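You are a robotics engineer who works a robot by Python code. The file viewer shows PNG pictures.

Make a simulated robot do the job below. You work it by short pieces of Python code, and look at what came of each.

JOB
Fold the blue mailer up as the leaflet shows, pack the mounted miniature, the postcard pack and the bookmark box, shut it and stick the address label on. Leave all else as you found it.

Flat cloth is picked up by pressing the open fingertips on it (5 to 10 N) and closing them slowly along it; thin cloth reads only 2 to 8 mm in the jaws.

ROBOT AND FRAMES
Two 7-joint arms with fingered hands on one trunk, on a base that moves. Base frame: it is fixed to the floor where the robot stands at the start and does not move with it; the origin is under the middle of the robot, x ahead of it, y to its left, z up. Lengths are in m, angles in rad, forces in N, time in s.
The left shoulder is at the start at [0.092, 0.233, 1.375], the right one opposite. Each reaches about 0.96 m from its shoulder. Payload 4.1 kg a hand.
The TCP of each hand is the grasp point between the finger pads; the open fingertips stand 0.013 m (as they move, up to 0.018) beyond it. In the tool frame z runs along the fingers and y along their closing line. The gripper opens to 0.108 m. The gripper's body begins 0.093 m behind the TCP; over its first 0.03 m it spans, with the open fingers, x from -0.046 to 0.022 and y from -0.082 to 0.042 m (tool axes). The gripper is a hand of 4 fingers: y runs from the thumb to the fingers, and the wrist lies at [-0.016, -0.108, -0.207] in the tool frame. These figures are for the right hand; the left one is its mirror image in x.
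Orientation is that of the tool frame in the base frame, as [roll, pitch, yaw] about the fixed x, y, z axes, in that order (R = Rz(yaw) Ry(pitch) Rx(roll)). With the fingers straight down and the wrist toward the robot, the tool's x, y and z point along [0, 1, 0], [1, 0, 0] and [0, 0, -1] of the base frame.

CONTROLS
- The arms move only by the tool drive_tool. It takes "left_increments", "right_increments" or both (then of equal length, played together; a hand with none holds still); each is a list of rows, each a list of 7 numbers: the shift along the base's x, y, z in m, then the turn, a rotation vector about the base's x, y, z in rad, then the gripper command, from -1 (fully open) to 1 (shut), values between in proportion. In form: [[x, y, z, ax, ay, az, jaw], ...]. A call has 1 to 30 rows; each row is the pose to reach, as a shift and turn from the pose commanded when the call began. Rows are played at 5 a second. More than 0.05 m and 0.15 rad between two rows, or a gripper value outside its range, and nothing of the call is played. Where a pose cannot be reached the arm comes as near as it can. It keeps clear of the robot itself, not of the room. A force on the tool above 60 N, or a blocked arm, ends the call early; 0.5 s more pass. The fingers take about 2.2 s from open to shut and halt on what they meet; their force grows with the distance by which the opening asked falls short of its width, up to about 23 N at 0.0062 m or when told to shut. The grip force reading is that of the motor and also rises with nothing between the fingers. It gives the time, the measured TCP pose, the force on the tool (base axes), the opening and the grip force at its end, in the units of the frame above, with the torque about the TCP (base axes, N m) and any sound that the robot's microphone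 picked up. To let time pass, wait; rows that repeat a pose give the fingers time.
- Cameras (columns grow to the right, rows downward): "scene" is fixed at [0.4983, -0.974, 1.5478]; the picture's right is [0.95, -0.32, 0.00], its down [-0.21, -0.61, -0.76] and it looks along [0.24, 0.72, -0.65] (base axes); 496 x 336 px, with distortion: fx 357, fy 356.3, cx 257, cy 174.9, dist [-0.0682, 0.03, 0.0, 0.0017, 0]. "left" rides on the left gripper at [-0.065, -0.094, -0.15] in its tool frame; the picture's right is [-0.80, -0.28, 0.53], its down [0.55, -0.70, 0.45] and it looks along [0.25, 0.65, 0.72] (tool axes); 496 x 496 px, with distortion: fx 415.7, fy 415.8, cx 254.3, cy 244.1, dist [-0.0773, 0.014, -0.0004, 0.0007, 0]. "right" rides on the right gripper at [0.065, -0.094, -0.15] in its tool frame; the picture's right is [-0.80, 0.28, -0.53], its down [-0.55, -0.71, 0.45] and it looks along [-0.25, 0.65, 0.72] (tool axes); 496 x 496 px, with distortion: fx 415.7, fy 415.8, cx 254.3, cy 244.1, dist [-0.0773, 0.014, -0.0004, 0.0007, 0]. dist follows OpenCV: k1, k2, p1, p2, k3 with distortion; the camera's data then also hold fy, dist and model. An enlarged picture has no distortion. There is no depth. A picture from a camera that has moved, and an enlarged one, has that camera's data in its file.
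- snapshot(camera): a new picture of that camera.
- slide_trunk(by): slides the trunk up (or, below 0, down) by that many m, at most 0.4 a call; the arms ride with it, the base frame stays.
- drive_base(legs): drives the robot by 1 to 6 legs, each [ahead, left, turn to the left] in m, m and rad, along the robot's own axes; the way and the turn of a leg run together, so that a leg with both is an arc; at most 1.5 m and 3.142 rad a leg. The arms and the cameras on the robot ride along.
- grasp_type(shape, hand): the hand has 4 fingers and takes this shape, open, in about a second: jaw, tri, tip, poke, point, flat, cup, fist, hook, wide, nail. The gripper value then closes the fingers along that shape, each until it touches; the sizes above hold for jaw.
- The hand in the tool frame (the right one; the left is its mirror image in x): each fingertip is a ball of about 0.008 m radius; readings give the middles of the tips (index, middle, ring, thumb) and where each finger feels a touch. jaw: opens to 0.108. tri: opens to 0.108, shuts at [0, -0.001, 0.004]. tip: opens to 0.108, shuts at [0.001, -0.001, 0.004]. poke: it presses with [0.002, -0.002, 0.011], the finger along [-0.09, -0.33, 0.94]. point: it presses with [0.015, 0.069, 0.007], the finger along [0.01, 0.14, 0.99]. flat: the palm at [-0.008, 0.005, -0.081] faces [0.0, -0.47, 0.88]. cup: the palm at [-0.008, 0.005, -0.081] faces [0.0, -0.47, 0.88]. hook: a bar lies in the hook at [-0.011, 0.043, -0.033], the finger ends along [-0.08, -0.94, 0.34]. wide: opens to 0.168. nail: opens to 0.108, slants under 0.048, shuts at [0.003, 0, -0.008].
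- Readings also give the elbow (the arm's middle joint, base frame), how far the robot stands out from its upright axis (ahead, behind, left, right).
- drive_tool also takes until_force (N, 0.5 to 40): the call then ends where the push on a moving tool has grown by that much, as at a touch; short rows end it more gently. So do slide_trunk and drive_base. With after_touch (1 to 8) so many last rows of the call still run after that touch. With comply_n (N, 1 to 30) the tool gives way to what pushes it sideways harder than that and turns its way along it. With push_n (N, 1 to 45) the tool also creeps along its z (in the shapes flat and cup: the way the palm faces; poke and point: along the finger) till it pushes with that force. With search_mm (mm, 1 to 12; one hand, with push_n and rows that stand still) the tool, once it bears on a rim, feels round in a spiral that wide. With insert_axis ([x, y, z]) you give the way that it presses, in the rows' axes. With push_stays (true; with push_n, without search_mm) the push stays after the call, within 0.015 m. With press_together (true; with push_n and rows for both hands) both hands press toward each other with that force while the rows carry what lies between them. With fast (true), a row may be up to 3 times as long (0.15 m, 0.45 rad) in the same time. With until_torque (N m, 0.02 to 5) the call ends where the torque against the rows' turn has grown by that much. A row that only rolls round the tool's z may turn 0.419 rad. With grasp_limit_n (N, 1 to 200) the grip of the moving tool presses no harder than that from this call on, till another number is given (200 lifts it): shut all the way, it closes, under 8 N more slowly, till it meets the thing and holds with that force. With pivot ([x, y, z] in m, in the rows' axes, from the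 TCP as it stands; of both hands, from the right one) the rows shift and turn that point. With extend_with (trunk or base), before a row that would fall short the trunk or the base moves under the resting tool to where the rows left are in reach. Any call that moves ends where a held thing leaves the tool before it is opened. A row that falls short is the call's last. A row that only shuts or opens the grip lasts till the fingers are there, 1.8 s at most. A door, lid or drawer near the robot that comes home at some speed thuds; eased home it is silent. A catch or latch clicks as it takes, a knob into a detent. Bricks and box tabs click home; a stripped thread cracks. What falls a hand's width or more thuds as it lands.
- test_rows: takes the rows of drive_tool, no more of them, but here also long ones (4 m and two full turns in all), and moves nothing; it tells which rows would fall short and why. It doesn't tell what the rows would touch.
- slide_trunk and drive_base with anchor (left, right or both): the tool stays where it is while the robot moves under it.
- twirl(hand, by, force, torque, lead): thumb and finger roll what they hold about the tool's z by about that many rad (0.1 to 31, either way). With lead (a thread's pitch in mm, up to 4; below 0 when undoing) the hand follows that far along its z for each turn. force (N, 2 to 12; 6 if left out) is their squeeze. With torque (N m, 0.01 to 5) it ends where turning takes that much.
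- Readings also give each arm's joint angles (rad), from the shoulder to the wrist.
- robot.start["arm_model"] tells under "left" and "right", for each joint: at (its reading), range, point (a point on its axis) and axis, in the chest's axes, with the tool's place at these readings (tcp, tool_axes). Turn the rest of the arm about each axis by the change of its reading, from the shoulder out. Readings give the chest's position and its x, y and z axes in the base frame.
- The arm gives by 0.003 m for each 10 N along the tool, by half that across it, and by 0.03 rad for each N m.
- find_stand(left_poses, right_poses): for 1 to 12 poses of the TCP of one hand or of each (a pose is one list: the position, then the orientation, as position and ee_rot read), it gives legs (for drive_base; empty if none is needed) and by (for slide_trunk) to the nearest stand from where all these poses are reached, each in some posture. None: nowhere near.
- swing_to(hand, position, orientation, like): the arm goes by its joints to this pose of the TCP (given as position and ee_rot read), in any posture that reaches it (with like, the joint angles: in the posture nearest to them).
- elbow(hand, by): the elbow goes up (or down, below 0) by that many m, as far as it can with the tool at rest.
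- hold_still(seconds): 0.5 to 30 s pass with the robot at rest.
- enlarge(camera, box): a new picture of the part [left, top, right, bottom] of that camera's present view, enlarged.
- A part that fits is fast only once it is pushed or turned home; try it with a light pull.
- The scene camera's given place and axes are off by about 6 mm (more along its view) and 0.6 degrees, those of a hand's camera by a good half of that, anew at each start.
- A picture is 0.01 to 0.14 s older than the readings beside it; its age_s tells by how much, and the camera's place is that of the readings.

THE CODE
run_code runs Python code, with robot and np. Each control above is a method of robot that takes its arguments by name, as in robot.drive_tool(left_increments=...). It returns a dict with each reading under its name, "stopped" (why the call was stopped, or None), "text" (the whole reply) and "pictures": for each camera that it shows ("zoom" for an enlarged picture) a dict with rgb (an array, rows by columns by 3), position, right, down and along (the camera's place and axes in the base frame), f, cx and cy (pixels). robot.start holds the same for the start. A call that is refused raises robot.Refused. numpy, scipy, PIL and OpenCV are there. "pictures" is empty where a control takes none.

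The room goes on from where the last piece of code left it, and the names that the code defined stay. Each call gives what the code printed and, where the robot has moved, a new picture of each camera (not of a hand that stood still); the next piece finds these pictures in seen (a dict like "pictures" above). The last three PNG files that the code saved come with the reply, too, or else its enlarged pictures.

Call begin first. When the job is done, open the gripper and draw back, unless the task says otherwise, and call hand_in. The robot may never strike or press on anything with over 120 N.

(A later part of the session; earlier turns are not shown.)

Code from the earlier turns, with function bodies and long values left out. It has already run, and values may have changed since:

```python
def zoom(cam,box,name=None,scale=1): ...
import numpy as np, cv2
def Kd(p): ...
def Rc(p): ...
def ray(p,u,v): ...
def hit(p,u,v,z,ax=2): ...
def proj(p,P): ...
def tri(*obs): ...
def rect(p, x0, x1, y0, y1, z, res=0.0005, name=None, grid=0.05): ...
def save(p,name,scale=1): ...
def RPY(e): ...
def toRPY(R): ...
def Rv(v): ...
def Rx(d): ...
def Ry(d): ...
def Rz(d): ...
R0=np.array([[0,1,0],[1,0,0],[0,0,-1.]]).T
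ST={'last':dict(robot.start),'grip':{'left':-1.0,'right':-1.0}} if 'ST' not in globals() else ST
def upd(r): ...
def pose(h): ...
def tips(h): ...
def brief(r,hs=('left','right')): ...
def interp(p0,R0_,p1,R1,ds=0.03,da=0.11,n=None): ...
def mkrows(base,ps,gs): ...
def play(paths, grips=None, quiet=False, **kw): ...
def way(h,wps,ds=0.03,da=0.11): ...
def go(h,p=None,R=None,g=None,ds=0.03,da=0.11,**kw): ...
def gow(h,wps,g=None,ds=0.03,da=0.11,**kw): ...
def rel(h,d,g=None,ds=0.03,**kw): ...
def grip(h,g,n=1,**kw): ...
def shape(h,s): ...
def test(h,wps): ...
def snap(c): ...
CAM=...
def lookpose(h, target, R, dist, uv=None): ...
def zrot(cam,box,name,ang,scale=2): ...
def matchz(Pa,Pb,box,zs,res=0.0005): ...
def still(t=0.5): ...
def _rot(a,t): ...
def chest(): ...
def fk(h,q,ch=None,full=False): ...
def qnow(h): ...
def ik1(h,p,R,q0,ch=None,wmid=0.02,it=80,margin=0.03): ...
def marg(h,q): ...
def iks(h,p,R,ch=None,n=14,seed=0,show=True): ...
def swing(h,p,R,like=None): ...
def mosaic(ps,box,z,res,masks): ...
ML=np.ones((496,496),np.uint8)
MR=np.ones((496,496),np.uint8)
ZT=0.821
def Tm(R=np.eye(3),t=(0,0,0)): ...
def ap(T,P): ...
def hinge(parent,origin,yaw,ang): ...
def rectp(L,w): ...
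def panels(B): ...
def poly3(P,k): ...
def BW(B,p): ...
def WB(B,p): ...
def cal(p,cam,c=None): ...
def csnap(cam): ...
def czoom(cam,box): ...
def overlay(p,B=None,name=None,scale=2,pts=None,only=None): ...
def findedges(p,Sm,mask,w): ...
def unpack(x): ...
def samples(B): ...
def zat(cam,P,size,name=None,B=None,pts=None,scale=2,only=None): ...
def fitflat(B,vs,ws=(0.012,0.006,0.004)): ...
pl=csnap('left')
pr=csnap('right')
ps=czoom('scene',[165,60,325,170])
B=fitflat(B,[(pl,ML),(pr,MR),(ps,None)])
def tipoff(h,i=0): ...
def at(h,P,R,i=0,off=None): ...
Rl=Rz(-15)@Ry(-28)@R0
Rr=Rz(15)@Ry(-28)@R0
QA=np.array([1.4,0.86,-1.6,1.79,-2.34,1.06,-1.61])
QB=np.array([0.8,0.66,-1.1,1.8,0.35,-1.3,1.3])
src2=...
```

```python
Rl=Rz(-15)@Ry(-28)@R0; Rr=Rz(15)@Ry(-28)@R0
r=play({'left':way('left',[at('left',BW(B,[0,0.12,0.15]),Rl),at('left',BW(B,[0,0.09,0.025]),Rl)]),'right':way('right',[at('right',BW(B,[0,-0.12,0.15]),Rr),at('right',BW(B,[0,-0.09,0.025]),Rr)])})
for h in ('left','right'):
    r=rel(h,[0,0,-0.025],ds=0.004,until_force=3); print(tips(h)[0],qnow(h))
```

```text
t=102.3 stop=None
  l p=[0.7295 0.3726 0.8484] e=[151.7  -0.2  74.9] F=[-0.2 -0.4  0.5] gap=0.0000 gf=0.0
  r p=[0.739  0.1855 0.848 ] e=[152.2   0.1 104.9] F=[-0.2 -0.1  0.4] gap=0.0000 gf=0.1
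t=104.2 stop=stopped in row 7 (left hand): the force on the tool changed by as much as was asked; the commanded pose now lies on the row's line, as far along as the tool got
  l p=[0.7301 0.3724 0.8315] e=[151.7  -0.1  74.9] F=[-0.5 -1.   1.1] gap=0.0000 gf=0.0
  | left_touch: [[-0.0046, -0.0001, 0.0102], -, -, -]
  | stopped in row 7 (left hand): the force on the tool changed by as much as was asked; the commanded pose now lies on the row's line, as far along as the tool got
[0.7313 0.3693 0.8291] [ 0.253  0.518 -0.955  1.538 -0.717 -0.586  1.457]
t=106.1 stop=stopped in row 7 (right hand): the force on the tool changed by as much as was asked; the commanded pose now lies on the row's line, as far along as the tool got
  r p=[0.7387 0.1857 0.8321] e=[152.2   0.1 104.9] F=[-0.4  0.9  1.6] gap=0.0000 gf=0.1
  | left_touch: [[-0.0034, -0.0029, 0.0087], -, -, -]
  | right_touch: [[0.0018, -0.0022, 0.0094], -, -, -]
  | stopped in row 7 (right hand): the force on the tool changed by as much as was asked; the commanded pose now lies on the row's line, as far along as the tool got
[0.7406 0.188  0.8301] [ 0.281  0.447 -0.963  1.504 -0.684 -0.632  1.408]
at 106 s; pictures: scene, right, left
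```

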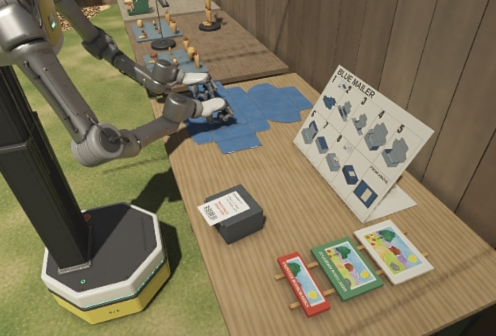

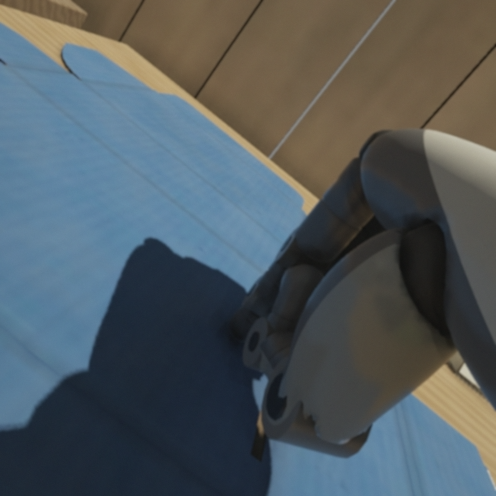

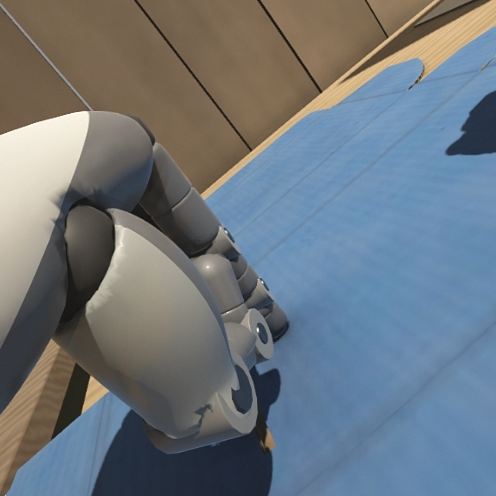

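```python
def two(dl,dr,ds=0.01,**kw):
    pl,Rl_=pose('left'); pr,Rr_=pose('right'); n=int(np.ceil(max(np.linalg.norm(dl),np.linalg.norm(dr))/ds))
    return play({'left':interp(pl,Rl_,pl+dl,Rl_,n=n),'right':interp(pr,Rr_,pr+dr,Rr_,n=n)},**kw)
r=two(np.array([0,0,-0.0015]),np.array([0,0,-0.0015]))
r=two(np.array([-0.02+0.0035,-0.08,0]),np.array([-0.02-0.0035,-0.08,0]),ds=0.008)
print(r['left_elbow'],r['right_elbow'])
r=two(np.array([0,0,0.05]),np.array([0,0,0.05]),ds=0.02)
r=play({'left':way('left',[([0.62,0.36,1.04],Rz(-10)@Ry(10)@R0)]),'right':way('right',[([0.66,0.0,1.0],Rz(15)@Ry(5)@R0)])})
still()
```

```text
t=106.8 stop=None
  l p=[0.7294 0.3717 0.8328] e=[151.5  -0.3  75. ] F=[-1.  -0.1  3.9] gap=0.0000 gf=0.0
  r p=[0.7387 0.1852 0.8317] e=[152.1   0.  104.9] F=[-0.5  0.4  3.7] gap=0.0000 gf=0.1
  | left_touch: [[-0.0036, -0.0031, 0.0083], -, -, -]
  | right_touch: [[0.003, -0.0009, 0.0089], -, -, -]
t=109.5 stop=None
  l p=[0.7108 0.2927 0.8313] e=[151.4  -0.3  74.9] F=[-0.2  1.5  5.1] gap=0.0000 gf=0.1
  r p=[0.7139 0.1066 0.8314] e=[151.9  -0.1 105. ] F=[2.2 2.  4. ] gap=0.0000 gf=0.1
  | left_touch: [[-0.003, -0.0019, 0.0079], -, -, -]
  | right_touch: [[0.0032, -0.0039, 0.0072], -, -, -]
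[0.31, 0.6073, 1.0028] [0.2774, -0.1653, 1.0364]
t=111.1 stop=None
  l p=[0.7112 0.2925 0.8781] e=[151.5  -0.2  75. ] F=[0.3 0.3 0. ] gap=0.0000 gf=0.1
  r p=[0.7148 0.1066 0.8802] e=[152.2   0.  105. ] F=[ 0.6 -0.3  0. ] gap=0.0000 gf=0.0
t=112.9 stop=None
  l p=[0.6211 0.3581 1.0417] e=[-170.2    0.    80.1] F=[-0.6  0.5 -0.1] gap=0.0000 gf=0.1
  r p=[0.6596 0.0013 0.9977] e=[-175.3   -0.1  104.9] F=[-0.8  0.3  0.6] gap=0.0000 gf=0.1
at 113 s; pictures: scene, right, left
```

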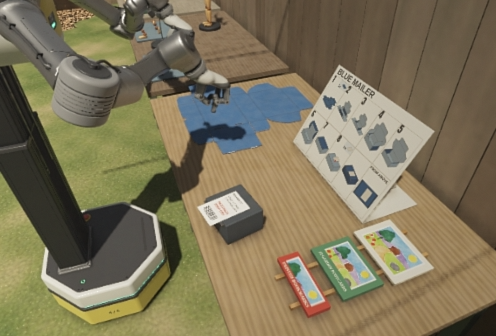

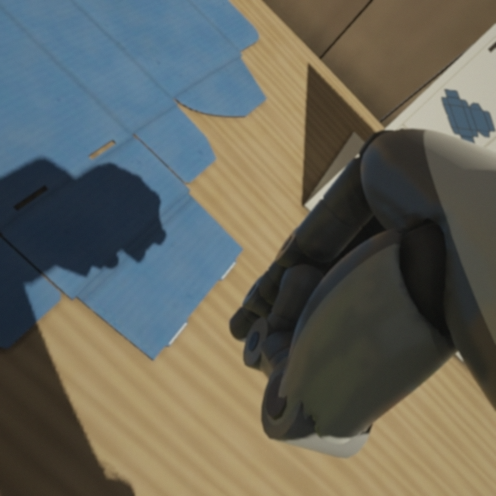

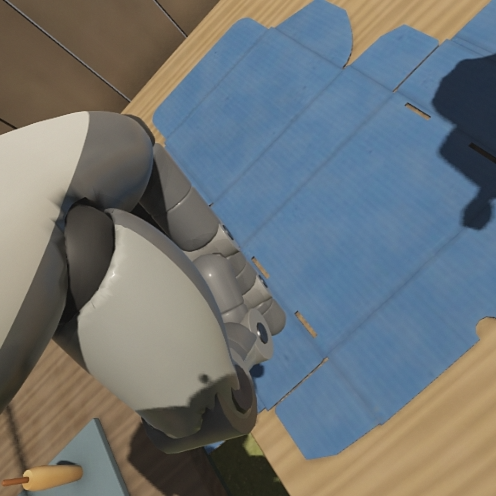

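```python
pl=csnap('left'); pr=csnap('right')
B=fitflat(B,[(pl,ML),(pr,MR)])
def RB(yaw,tilt=0,roll=0): return Rz(B['yaw']+yaw)@Rx(roll)@Ry(-tilt)@R0
shape('left','nail'); grip('left',0.3,2); r=still(0.5); print(r['left_fingertips'],r['left_finger_gap'])
Rr=RB(70,10)
r=gow('right',[at('right',BW(B,[-0.02,-0.05,0.10]),Rr),at('right',BW(B,[-0.02,-0.05,0.025]),Rr)])
r=rel('right',[0,0,-0.025],ds=0.004,until_force=3,quiet=True)
r=rel('right',[0,0,-0.002])
Rl=RB(0,6)
r=gow('left',[at('left',BW(B,[-0.170,0.06,0.08]),Rl,3),at('left',BW(B,[-0.170,0.06,0.022]),Rl,3)])
r=rel('left',[0,0,-0.025],ds=0.003,until_force=2)
print(WB(B,tips('left')))
```

```text
fit [0.7341 0.2791 2.1836] 92 1.2265492335235186
left nail [[0.0002, 0.0574, 0.0047], [0.0088, -0.0045, -0.0493], [0.027, -0.0082, -0.0599], [0.0072, -0.057, 0.003]] None
t=116.7 stop=None
  l p=[0.6214 0.3581 1.0419] e=[-169.9   -0.2   80. ] F=[ 0.3  0.3 -0.1] gap=0.0377 gf=0.1
  | left_mean force: [-0.08, -0.1, 0.02]
  | right_mean force: [-0.02, -0.14, -0.05]
[[-0.0017, 0.0274, -0.0069], [0.0091, -0.004, -0.0512], [0.0265, -0.0081, -0.0595], [0.0015, -0.0263, -0.0093]] 0.0377
t=120.9 stop=None
  r p=[0.7195 0.2245 0.8496] e=[170.3   0.  162.4] F=[-0.2 -0.8 -0.1] gap=0.0000 gf=0.1
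t=122.7 stop=stopped in row 6 (right hand): the force on the tool changed by as much as was asked; the commanded pose now lies on the row's line, as far along as the tool got
  r p=[0.7178 0.2252 0.8345] e=[170.3   0.  162.4] F=[0.1 0.1 1.6] gap=0.0000 gf=0.1
  | right_touch: [[0.0061, 0.0028, 0.0117], -, -, -]
  | stopped in row 6 (right hand): the force on the tool changed by as much as was asked; the commanded pose now lies on the row's line, as far along as the tool got
t=123.4 stop=None
  r p=[0.7192 0.2243 0.834 ] e=[170.2   0.  162.4] F=[1.  0.2 3.8] gap=0.0000 gf=0.1
  | right_touch: [[0.0065, 0.0035, 0.0105], -, -, -]
t=125.5 stop=None
  l p=[0.5882 0.332  0.8372] e=[173.8  -0.1  92.2] F=[ 0.2 -0.1  0.1] gap=0.0375 gf=0.1
  | right_touch: [[0.0047, 0.0056, 0.011], -, -, -]
t=127.4 stop=stopped in row 7 (left hand): the force on the tool changed by as much as was asked; the commanded pose now lies on the row's line, as far along as the tool got
  l p=[0.589  0.3327 0.8232] e=[173.9   0.2  92.3] F=[-0.3 -0.5  2.2] gap=0.0375 gf=0.0
  | left_touch: [-, -, -, [-0.0036, -0.0233, 0.0001]]
  | stopped in row 7 (left hand): the force on the tool changed by as much as was asked; the commanded pose now lies on the row's line, as far along as the tool got
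[[-0.1165  0.0575  0.012 ]
 [-0.1524  0.0683  0.0527]
 [-0.1574  0.0857  0.0604]
 [-0.1701  0.0606  0.0086]]
at 127 s; pictures: scene, right, left
```

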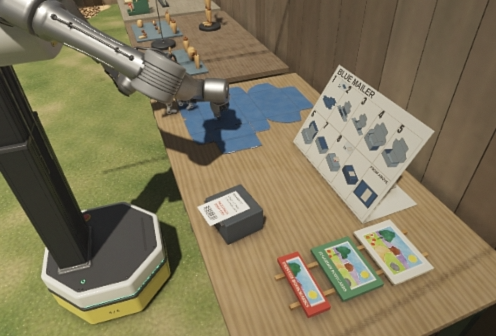

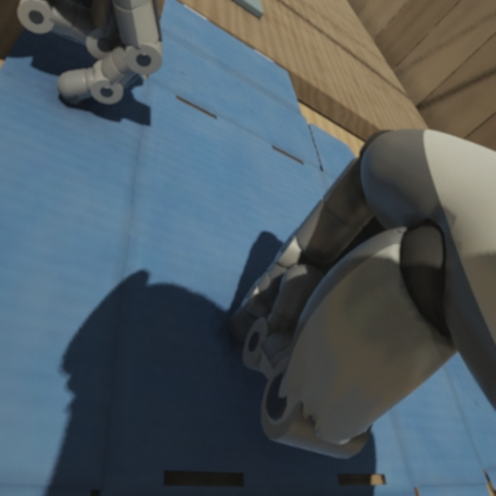

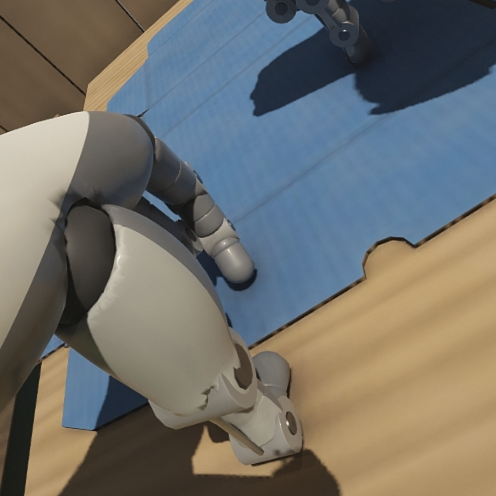

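```python
r=rel('right',[0,0,-0.002],quiet=True)
t=tips('left')[3]
r=go('left',*at('left',t,RB(0,9),3))
for k in range(4):
    r=rel('left',Rz(B['yaw'])@np.array([0.004,0,0]),ds=0.002,quiet=True); r=still(0.5)
    print(WB(B,tips('left')[3]),r['left_mean force'],r['right_mean force'],r.get('left_touch'))
z=zat('left',tips('left')[3],130,'a.png')
```

```text
t=129.6 stop=None
  l p=[0.5899 0.3312 0.8237] e=[171.   -0.1  92.3] F=[-0.1  0.8  1.5] gap=0.0383 gf=0.1
  | left_touch: [-, -, -, [-0.004, -0.0244, -0.0004]]
  | right_touch: [[0.0053, 0.0027, 0.0117], -, -, -]
[-0.1661  0.0599  0.0071] [-0.82, 0.15, 2.73] [-0.39, -0.06, 3.42] [None, None, None, [-0.0048, -0.0224, -0.0001]]
[-0.1631  0.0593  0.0065] [-2.01, 0.84, 5.12] [0.66, 0.6, 3.69] [None, None, None, [-0.0041, -0.0235, 0.0011]]
[-0.1592  0.0585  0.0071] [-2.43, -0.07, 5.33] [-0.62, -1.57, 4.35] [None, None, None, [-0.0041, -0.0233, -0.0002]]
[-0.1567  0.0583  0.0081] [-2.29, 0.35, 5.18] [-1.12, -2.15, 6.14] [None, None, None, [-0.0029, -0.0251, 0.0006]]
at 136 s; pictures: scene, left, a.png
```

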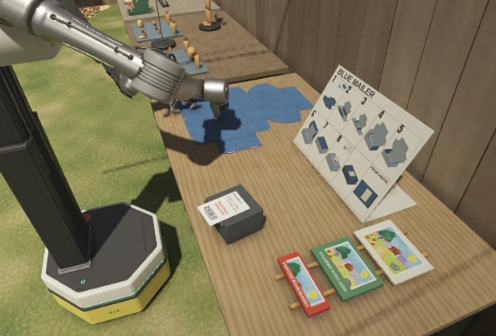

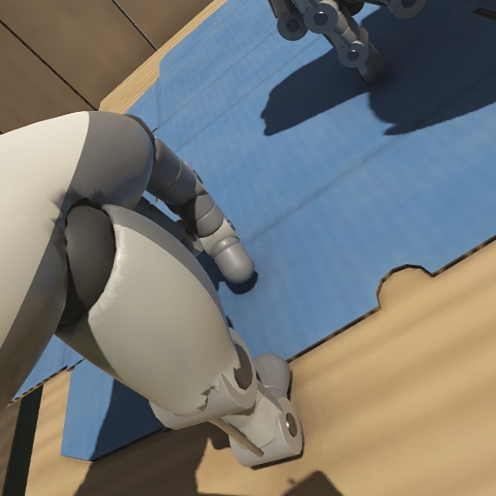

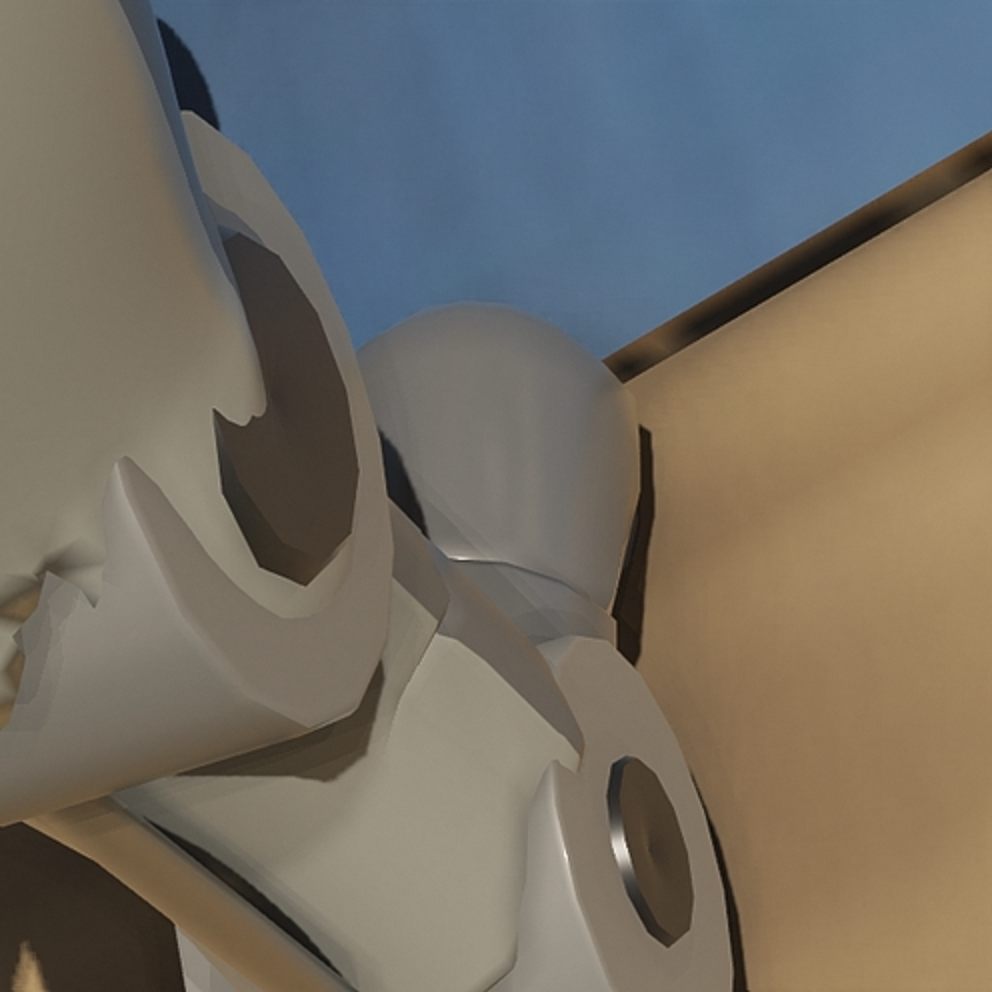

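```python
for k in range(3):
    r=rel('left',Rz(B['yaw'])@np.array([0.002,0,0]),ds=0.002,quiet=True); r=still(0.5)
    print(WB(B,tips('left')[3]),r['left_mean force'],r['right_mean force'],r.get('left_touch'))
z=zat('left',tips('left')[3]+[0,-0.02,0],220,'a.png',B=B)
```

```text
[-0.157   0.059   0.0076] [-4.43, 0.5, 5.88] [0.58, -0.64, 5.65] [None, None, None, [-0.0015, -0.024, 0.0001]]
[-0.1522  0.0589  0.0081] [-4.36, 1.59, 4.64] [0.34, -0.99, 5.5] [None, None, None, [-0.0008, -0.0238, 0.0003]]
[-0.1487  0.0605  0.0083] [-4.16, 0.48, 4.39] [0.77, -0.65, 4.87] [None, None, None, [-0.0007, -0.0231, 0.0003]]
at 140 s; pictures: scene, left, a.png
```

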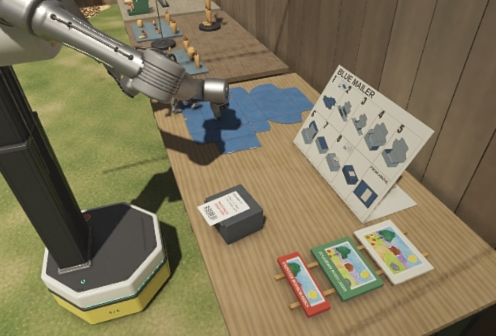

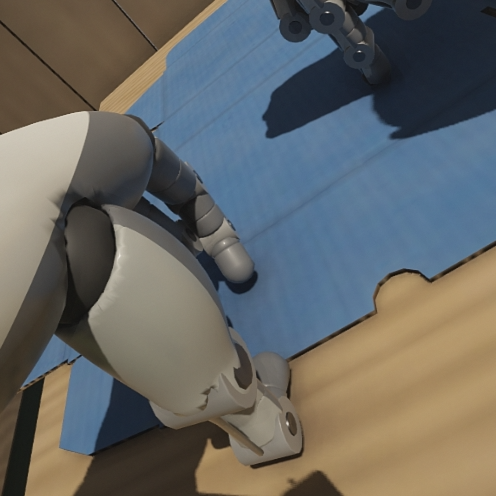

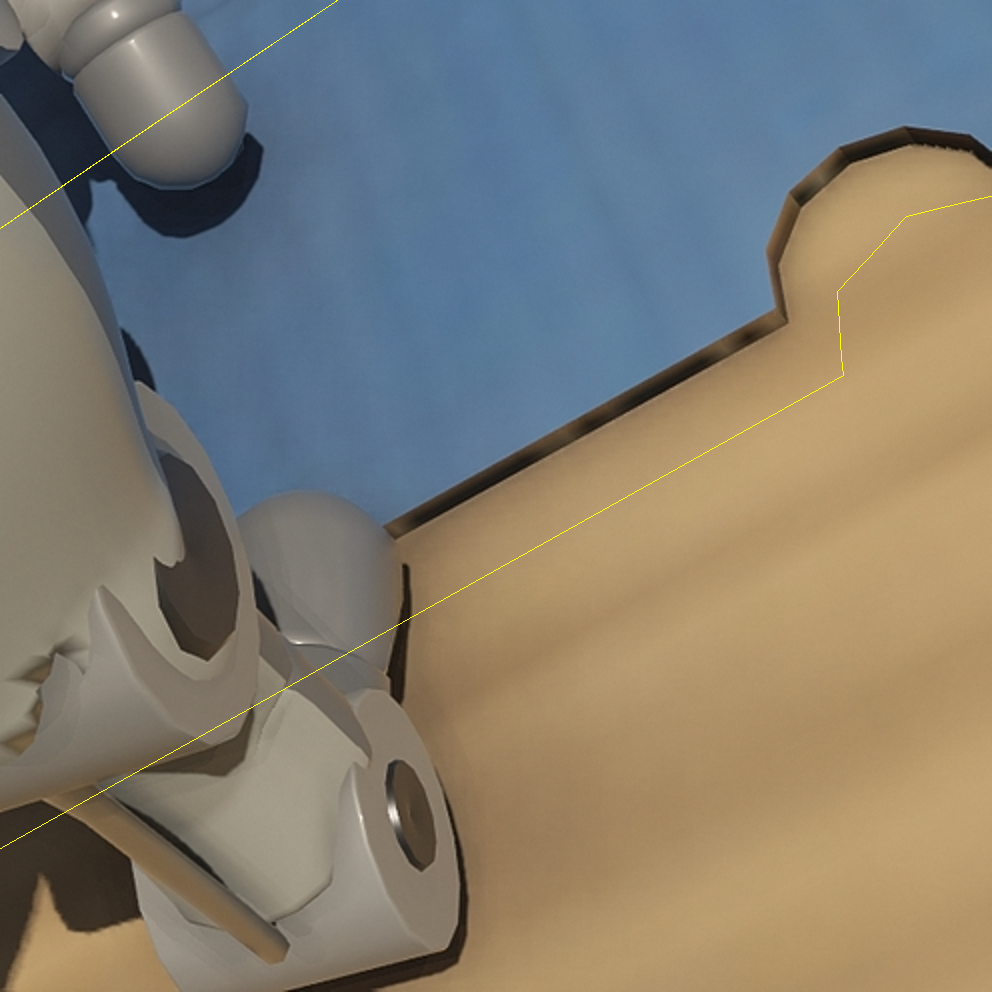

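```python
r=rel('right',[0,0,-0.002],quiet=True)
p,R=pose('left'); Z=Rz(B['yaw']-2)
r=play({'left':[(p+Z@np.array([0.0005+0.0015*(k/6)**2,0,0.002*k]),R) for k in range(1,7)]},quiet=True); r=still(0.5)
print(WB(B,tips('left')[3]),r['left_mean force'],r['right_mean force'],r.get('left_touch'))
z=zat('left',tips('left')[3]+[0,-0.02,0],220,'a.png')
```

```text
[-0.1459  0.0584  0.0173] [0.15, -0.3, 0.29] [1.11, 0.76, 10.55] None
at 142 s; pictures: scene, left, a.png
```

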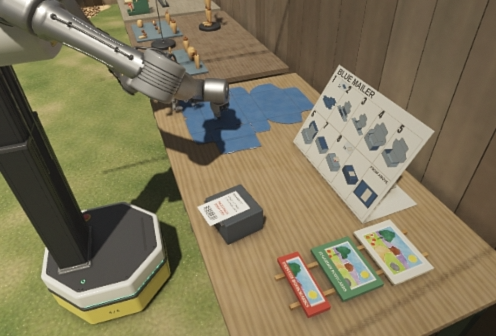

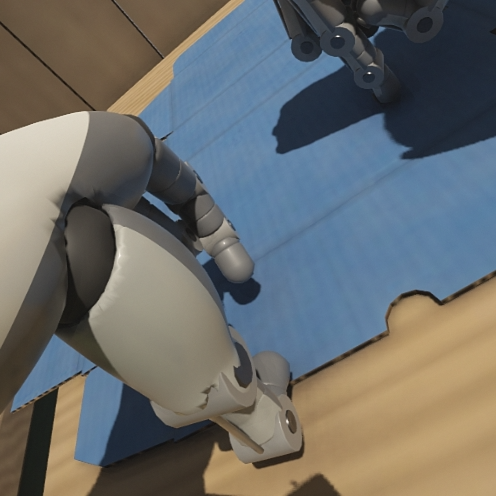

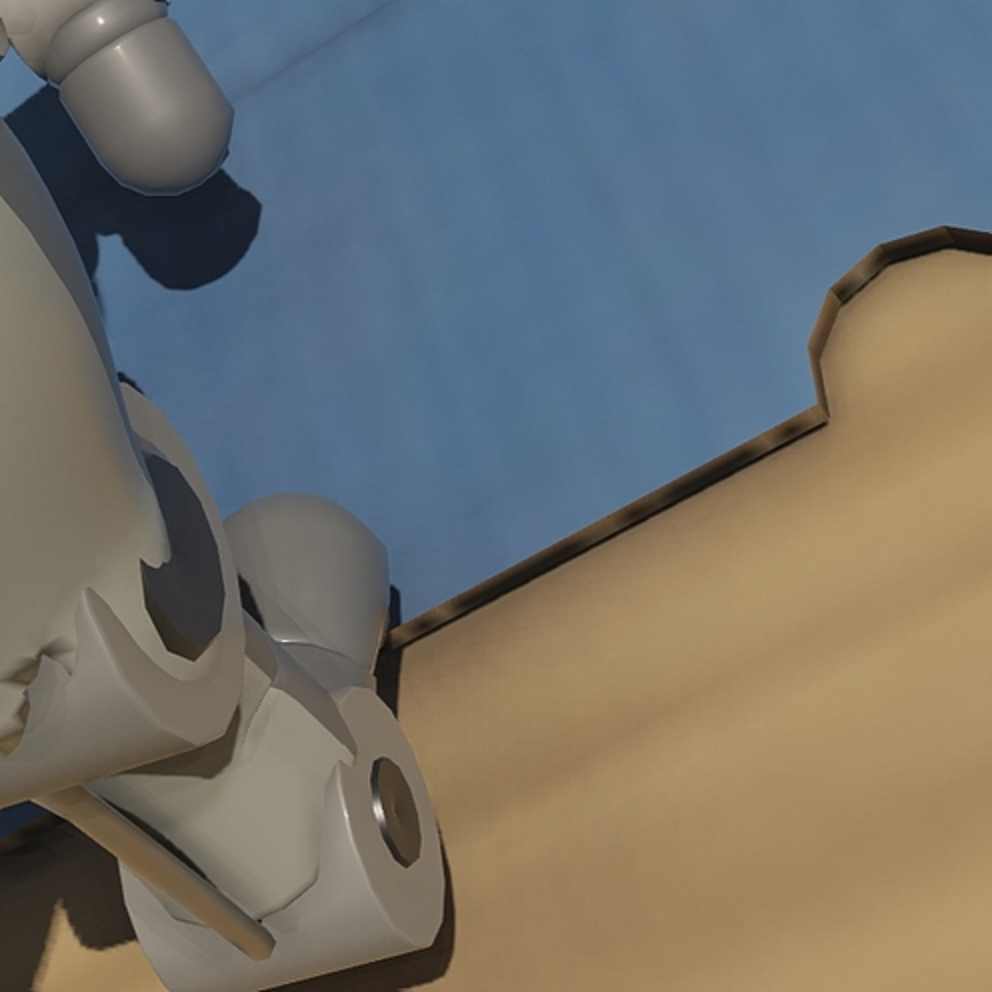

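```python
r=two(np.array([0,0,0.06]),np.array([0,0,0.06]),ds=0.02,quiet=True)
shape('right','nail')
Rl=Rz(-35)@Ry(-30)@R0
tgt=np.array([0.80,0.13,0.95])
pl_=lookpose('left',tgt,Rl,0.33); print(pl_)
d=tgt-(pl_+Rl@CAM['left'][0]); d/=np.linalg.norm(d); print(d)
xa=-d; za=np.array([0,0,-1.]); za-=xa*(za@xa); za/=np.linalg.norm(za); Rr=np.array([xa,np.cross(za,xa),za]).T
r=play({'left':way('left',[(pl_,Rl)]),'right':way('right',[(tgt,Rr)])},{'right':0.4})
r=still(1); print(r['right_fingertips'])
z=zat('left',tgt,110,'a.png',pts=list(tips('right')[[0,3]])+[pose('right')[0]+pose('right')[1]@np.array([0,y,0]) for y in np.arange(-0.04,0.041,0.005)])
```

```text
right nail [[0.0009, 0.0595, 0.0044], [-0.0106, -0.0036, -0.0499], [-0.0275, -0.0081, -0.0589], [-0.0074, -0.0585, 0.0031]] None
[0.7243 0.2992 0.9596]
[ 0.7303 -0.623  -0.2802]
t=146.3 stop=None
  l p=[0.7233 0.301  0.9604] e=[150.5  -0.1  54.7] F=[-0.5 -0.9  0.4] gap=0.0367 gf=0.1
  r p=[0.7992 0.1319 0.9501] e=[179.6 -16.1 139.5] F=[ 0.5 -0.3  0.6] gap=0.0367 gf=3.4
[[0.0008, 0.0245, -0.0076], [-0.0088, -0.004, -0.0507], [-0.0268, -0.0072, -0.0585], [-0.0004, -0.0251, -0.0091]]
at 147 s; pictures: scene, right, left, a.png
```

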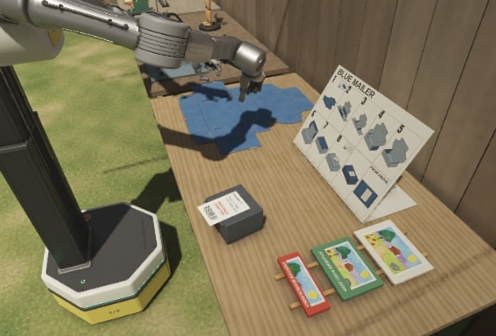

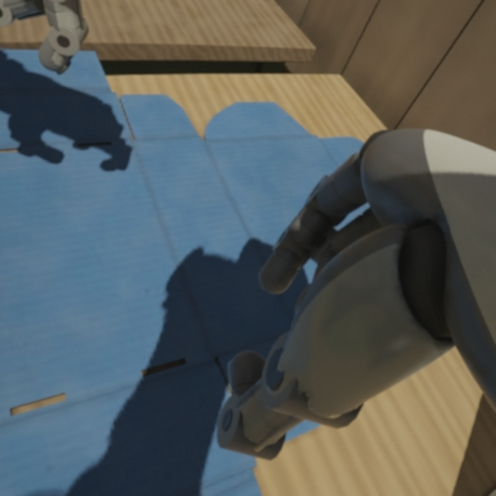

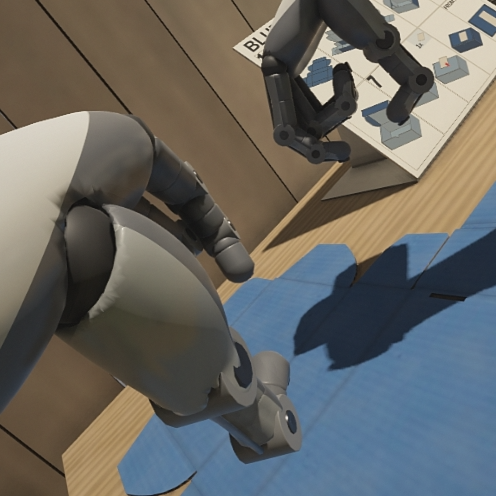

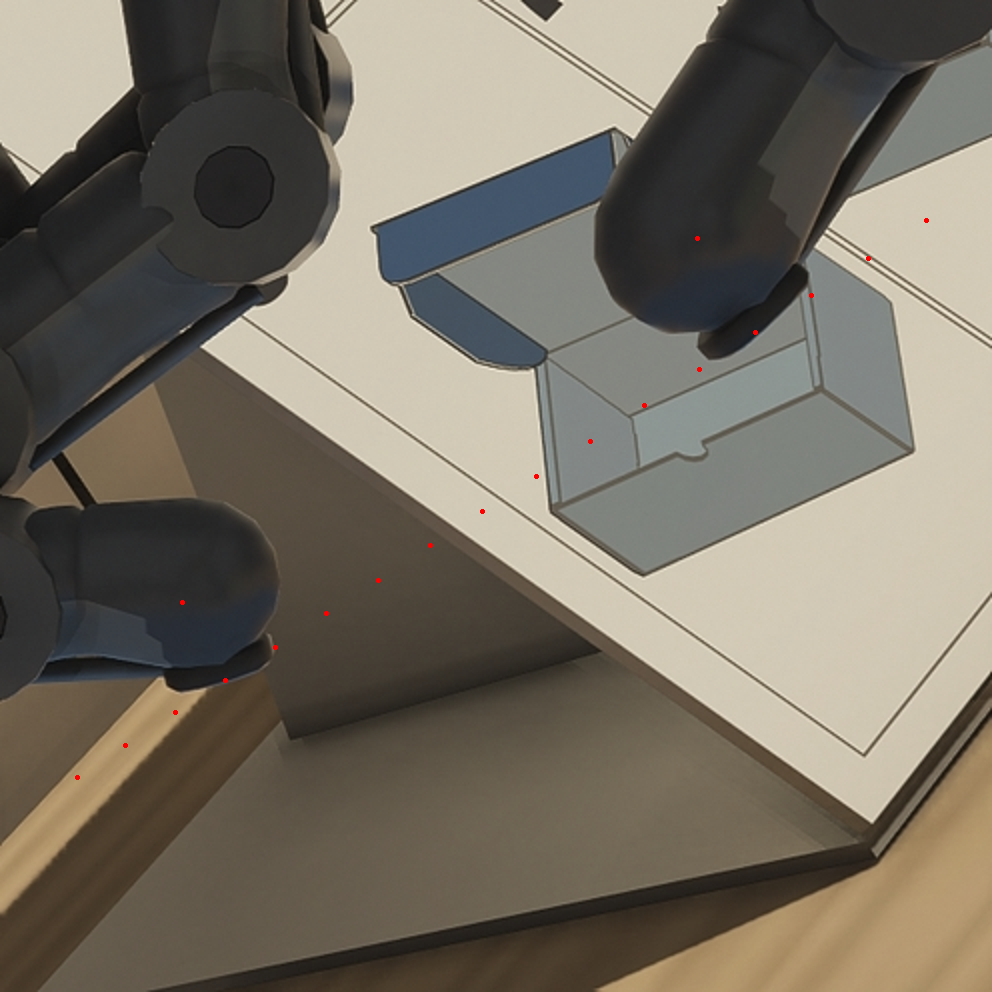

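```python
shape('left','poke'); shape('right','poke')
r=play({'left':way('left',[([0.60,0.36,1.06],Rz(-10)@Ry(15)@R0)]),'right':way('right',[([0.62,0.05,1.05],Rz(15)@Ry(15)@R0)])},quiet=True)
still()
pl=csnap('left'); pr=csnap('right'); B['yaw']=-1; B['x']+=0.003; B['y']+=0.002
B=fitflat(B,[(pl,ML),(pr,MR)],ws=(0.02,0.012,0.006,0.004))
rect(csnap('scene'),0.42,1.25,-0.45,0.65,ZT,0.0011,'a.png')
rect(pl,0.42,0.9,0.05,0.65,ZT,0.0007,'b.png');
```

```text
left poke [[-0.0034, 0.0029, 0.0044], [0.009, -0.0038, -0.0456], [0.0271, -0.0081, -0.0548], [-0.0066, 0.0002, -0.0417]] None
right poke [[0.0027, 0.0039, 0.0039], [-0.01, -0.0042, -0.048], [-0.0273, -0.007, -0.054], [0.0061, -0.0007, -0.0399]] None
fit [0.7404 0.2768 0.6935] 77 0.865533479625652
at 153 s; pictures: scene, right, left, a.png, b.png
```

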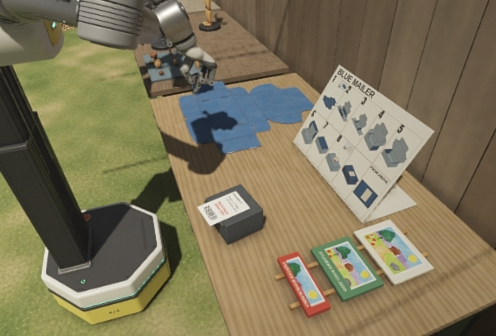

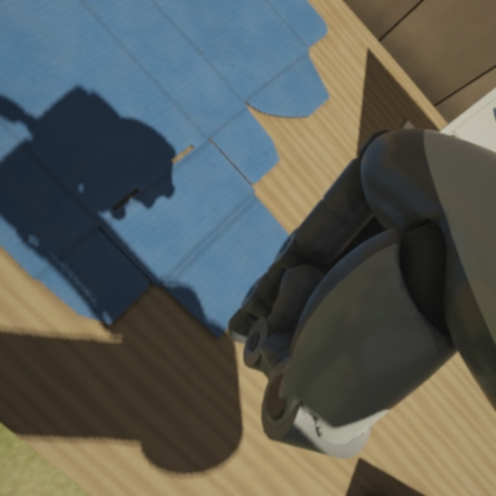

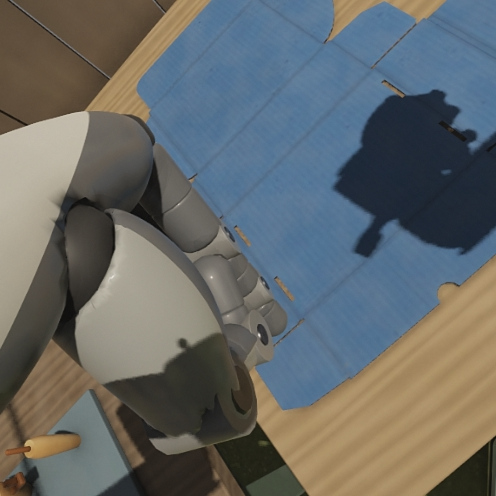

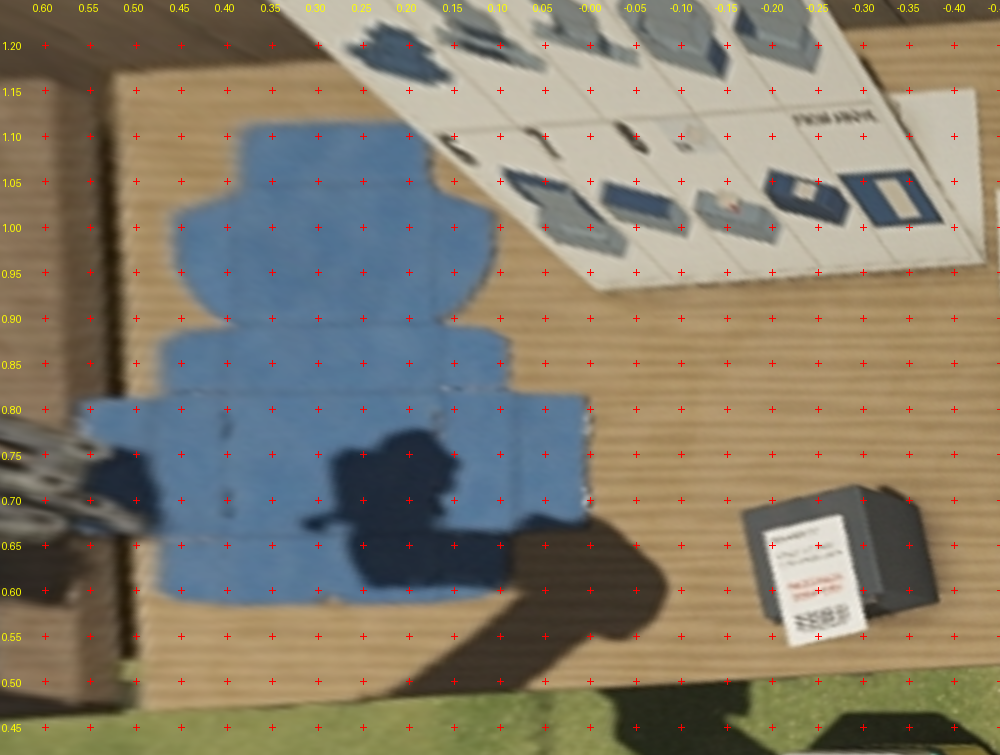

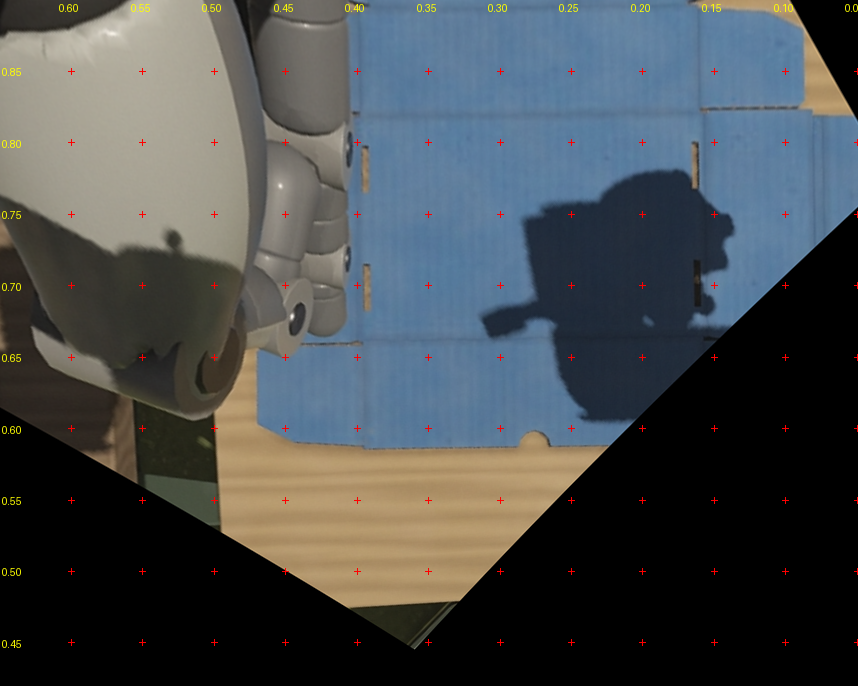

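```python
Rl=RB(0,22); Rr=RB(0,22)
cl=np.array([0.078+0.011,0.191+0.010,0]); cr=cl*[1,-1,1]
r=play({'left':way('left',[at('left',BW(B,cl+[0,0,0.1]),Rl),at('left',BW(B,cl+[0,0,0.022]),Rl)]),'right':way('right',[at('right',BW(B,cr+[0,0,0.1]),Rr),at('right',BW(B,cr+[0,0,0.022]),Rr)])},quiet=True)
for h in ('left','right'):
    r=rel(h,[0,0,-0.02],ds=0.003,until_force=1.5,quiet=True); print(r['stopped'] is not None,WB(B,tips(h)[0]),r.get(h+'_touch'))
```

```text
t=159.0 stop=stopped in row 7 (left hand): the force on the tool changed by as much as was asked; the commanded pose now lies on the row's line, as far along as the tool got
  l p=[0.8267 0.4818 0.8287] e=[158.1   0.4  90.5] F=[0.5 0.2 0.1] gap=0.0000 gf=0.0
  | left_touch: [[-0.0022, -0.0017, 0.0096], -, -, -]
  | stopped in row 7 (left hand): the force on the tool changed by as much as was asked; the commanded pose now lies on the row's line, as far along as the tool got
True [0.09   0.2021 0.0044] [[-0.0022, -0.0017, 0.0096], None, None, None]
t=161.2 stop=stopped in row 7 (right hand): the force on the tool changed by as much as was asked; the commanded pose now lies on the row's line, as far along as the tool got
  r p=[0.8322 0.0751 0.8307] e=[158.2   0.1  90.5] F=[-0.1  1.1  0.8] gap=0.0001 gf=0.1
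  | left_touch: [[-0.0023, 0.0013, 0.0106], -, -, -]
  | right_touch: [[0.0032, 0.001, 0.0115], -, -, -]
  | stopped in row 7 (right hand): the force on the tool changed by as much as was asked; the commanded pose now lies on the row's line, as far along as the tool got
True [ 0.0917 -0.2008  0.0074] [[0.0032, 0.001, 0.0115], None, None, None]
at 161 s; pictures: scene, right, left
```

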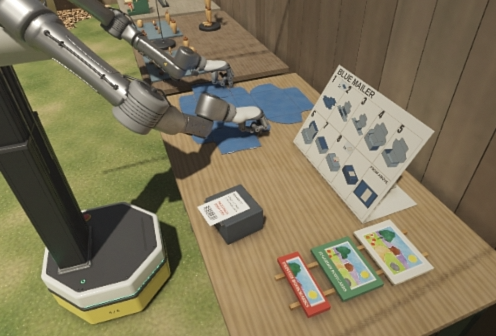

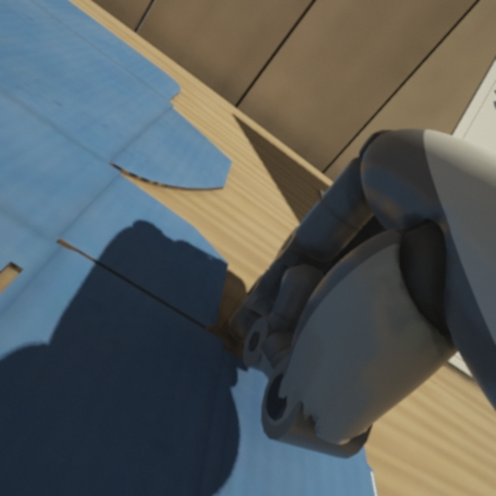

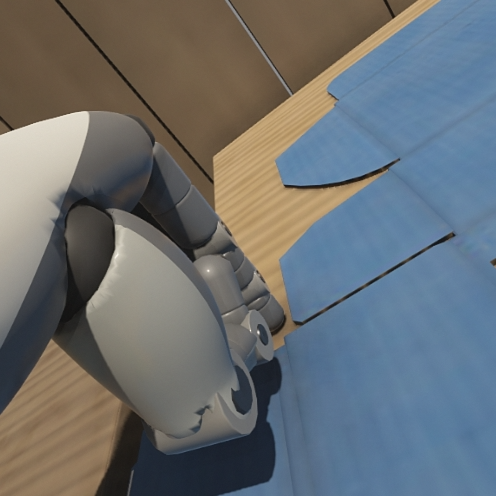

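```python
r=two(np.array([0,-0.003,-0.001]),np.array([0,0.002,-0.001]),quiet=True)
r=two(np.array([-0.05-0.003,-0.03,0]),np.array([-0.05+0.003,-0.03,0]),ds=0.006)
```

```text
t=164.6 stop=None
  l p=[0.7739 0.4511 0.8293] e=[158.    0.4  90.5] F=[1.1 0.1 1.8] gap=0.0000 gf=0.0
  r p=[0.785  0.046  0.8295] e=[158.1   0.1  90.5] F=[-0.4  0.6  0.3] gap=0.0001 gf=0.0
  | left_touch: [[-0.0038, -0.0056, 0.0058], -, -, -]
  | right_touch: [[0.0017, -0.0024, 0.0099], -, -, -]
at 165 s; pictures: scene, right, left
```

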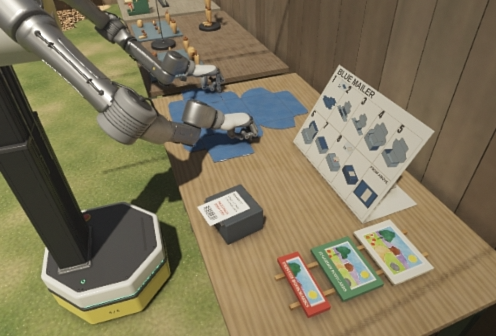

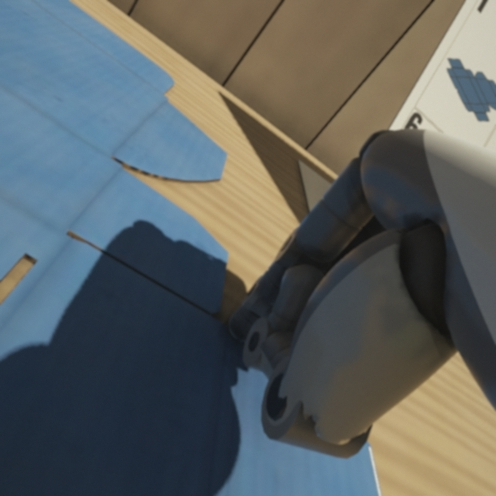

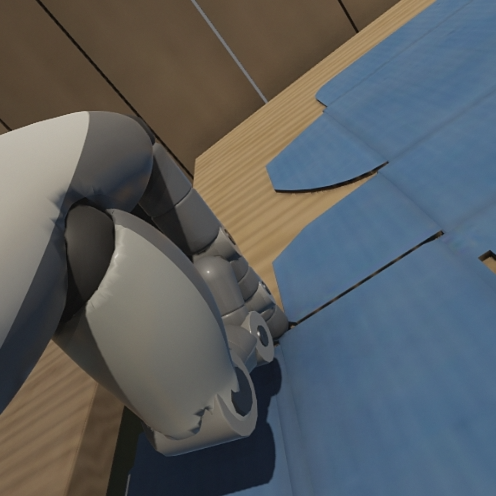

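```python
r=two(np.array([-0.102-0.003,-0.05,0]),np.array([-0.102+0.003,-0.05,0]),ds=0.007)
r=two(np.array([0.004,0.003,0.08]),np.array([0.004,-0.003,0.08]),ds=0.02,quiet=True)
r=upd(robot.drive_base(legs=[[-0.16,-0.06,0.0]])); print(r['robot x, y, heading'])
r=play({'left':way('left',[([0.47,0.29,1.03],Rz(-10)@Ry(12)@R0)]),'right':way('right',[([0.50,0.0,1.02],Rz(15)@Ry(12)@R0)])},quiet=True)
still()
B.update(x=0.594,y=0.197,yaw=2.4)
pl=csnap('left'); pr=csnap('right')
B=fitflat(B,[(pl,ML),(pr,MR)],ws=(0.02,0.012,0.006,0.004))
overlay(pl,B,'a.png',1.5);
```

```text
t=168.4 stop=None
  l p=[0.6671 0.3993 0.8287] e=[158.    0.4  90.5] F=[ 0.1 -0.4  2.4] gap=0.0000 gf=0.1
  r p=[ 0.6864 -0.005   0.8297] e=[158.1   0.1  90.5] F=[ 1.5 -1.6  3.3] gap=0.0001 gf=0.2
  | left_touch: [[-0.0038, 0.0017, 0.0099], -, -, -]
  | right_touch: [[0.0047, 0.0003, 0.0106], -, -, -]
[-0.041, 0.2015, 0.003]
fit [0.5906 0.1941 2.8843] 65 1.1477710988542946
at 174 s; pictures: scene, right, left, a.png
```

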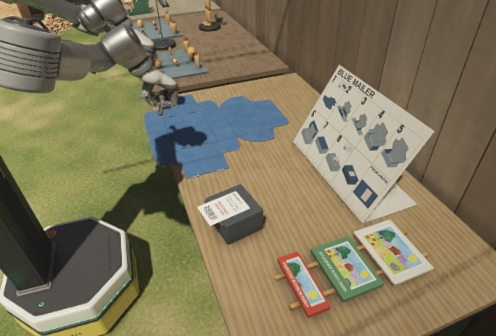

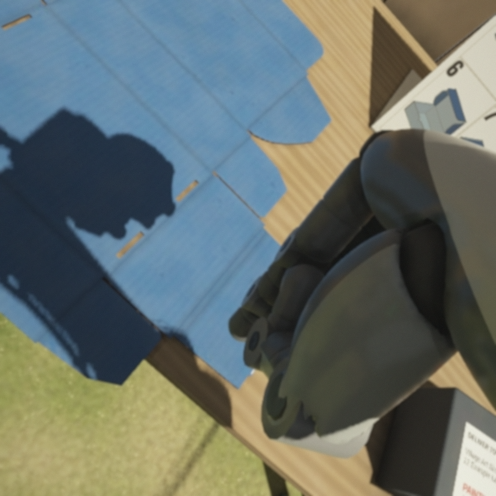

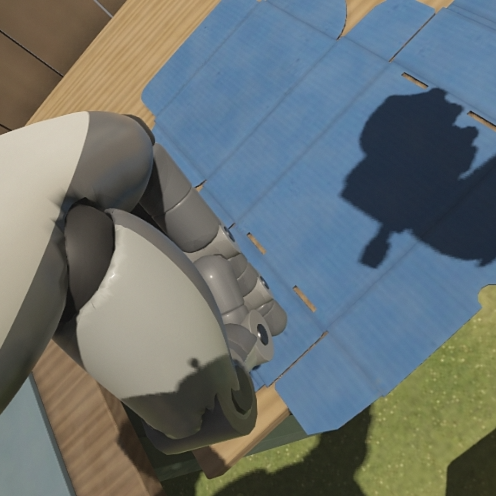

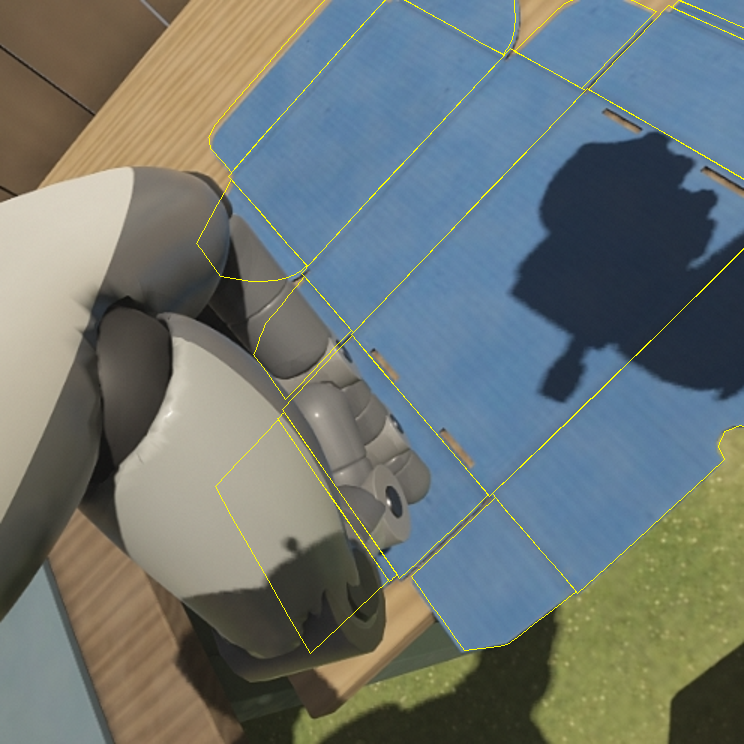

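```python
def hold(h,XY,yaw,tilt=10,N=10,zup=0.11,roll=0):
    R=RB(yaw,tilt,roll)
    gow(h,[at(h,BW(B,[XY[0],XY[1],zup]),R),at(h,BW(B,[XY[0],XY[1],0.022]),R)],quiet=True)
    r=play({h:way(h,[(pose(h)[0]+[0,0,-0.02],None)],ds=0.003)},until_force=3,quiet=True) 
    for k in range(4):
        f=still(0.5)[h+'_mean force'][2]
        if f>N-2.5: break
        rel(h,[0,0,-min(0.003,(N-f)/3000)],quiet=True)
    print('hold',h,WB(B,tips(h)[0]),ST['last'][h+'_mean force'])
src2=src2.replace("if r['stopped'] or 'out of reach' in r['text']: quiet=False; break","if r['stopped'] or 'out of reach' in r['text']:\n            if not (r['stopped'] and 'as much as was asked' in r['stopped']): quiet=False\n            break")
src2=src2.replace("        if l.strip(): s+=","        if l.startswith('stopped in row'): continue\n        if l.strip(): s+=").replace("r.get('stopped'))\n","(r.get('stopped') or 'None')[:110])\n")
open('/workdir/h2.py','w').write(src2); exec(src2)
shape('left','nail'); grip('left',0.15,2); still(); print(ST['last']['left_fingertips'])
hold('right',(0.005,-0.035),80,10,12)
def wallpt(name,phi,r,v,d=0.009):
    Bq=dict(B,ang=dict(B['ang'],**{name:phi})); T=panels(Bq)[name][0]; return ap(T,[r,v,-d-0.001])
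Rl=RB(0,35)
r=gow('left',[at('left',BW(B,[-0.215,0.045,0.08]),Rl,3),at('left',BW(B,[-0.215,0.045,-0.016]),Rl,3),at('left',BW(B,[-0.14,0.045,-0.016]),Rl,3)],ds=0.02)
print(WB(B,tips('left')))
```

```text
left nail [[0.0005, 0.06, 0.0037], [0.0095, -0.0041, -0.0511], [0.027, -0.0068, -0.0592], [0.0067, -0.0565, 0.0034]] None
t=177.1 stop=None
  l p=[0.4703 0.2898 1.0306] e=[-167.9   -0.2   80. ] F=[-0.5  0.6 -1.1] gap=0.0465 gf=0.1
  | left_mean force: [-0.02, -0.02, -0.08]
  | right_mean force: [-0.15, -0.12, -0.12]
[[0.0001, 0.0307, -0.0086], [0.0095, -0.0041, -0.0511], [0.0271, -0.0065, -0.0587], [0.0022, -0.0312, -0.0089]]
hold right [ 0.0033 -0.0315  0.01  ] [-2.49, -0.94, 11.4]
t=189.8 stop=None
  l p=[0.4785 0.2309 0.8151] e=[145.    0.1  93. ] F=[-1.  -0.1  0.4] gap=0.0465 gf=0.2
  | right_touch: [[0.0054, 0.0056, 0.0117], -, -, -]
[[-0.0899  0.0426  0.0188]
 [-0.1428  0.0519  0.0336]
 [-0.1492  0.0695  0.0384]
 [-0.1408  0.0445 -0.0165]]
at 190 s; pictures: scene, right, left
```

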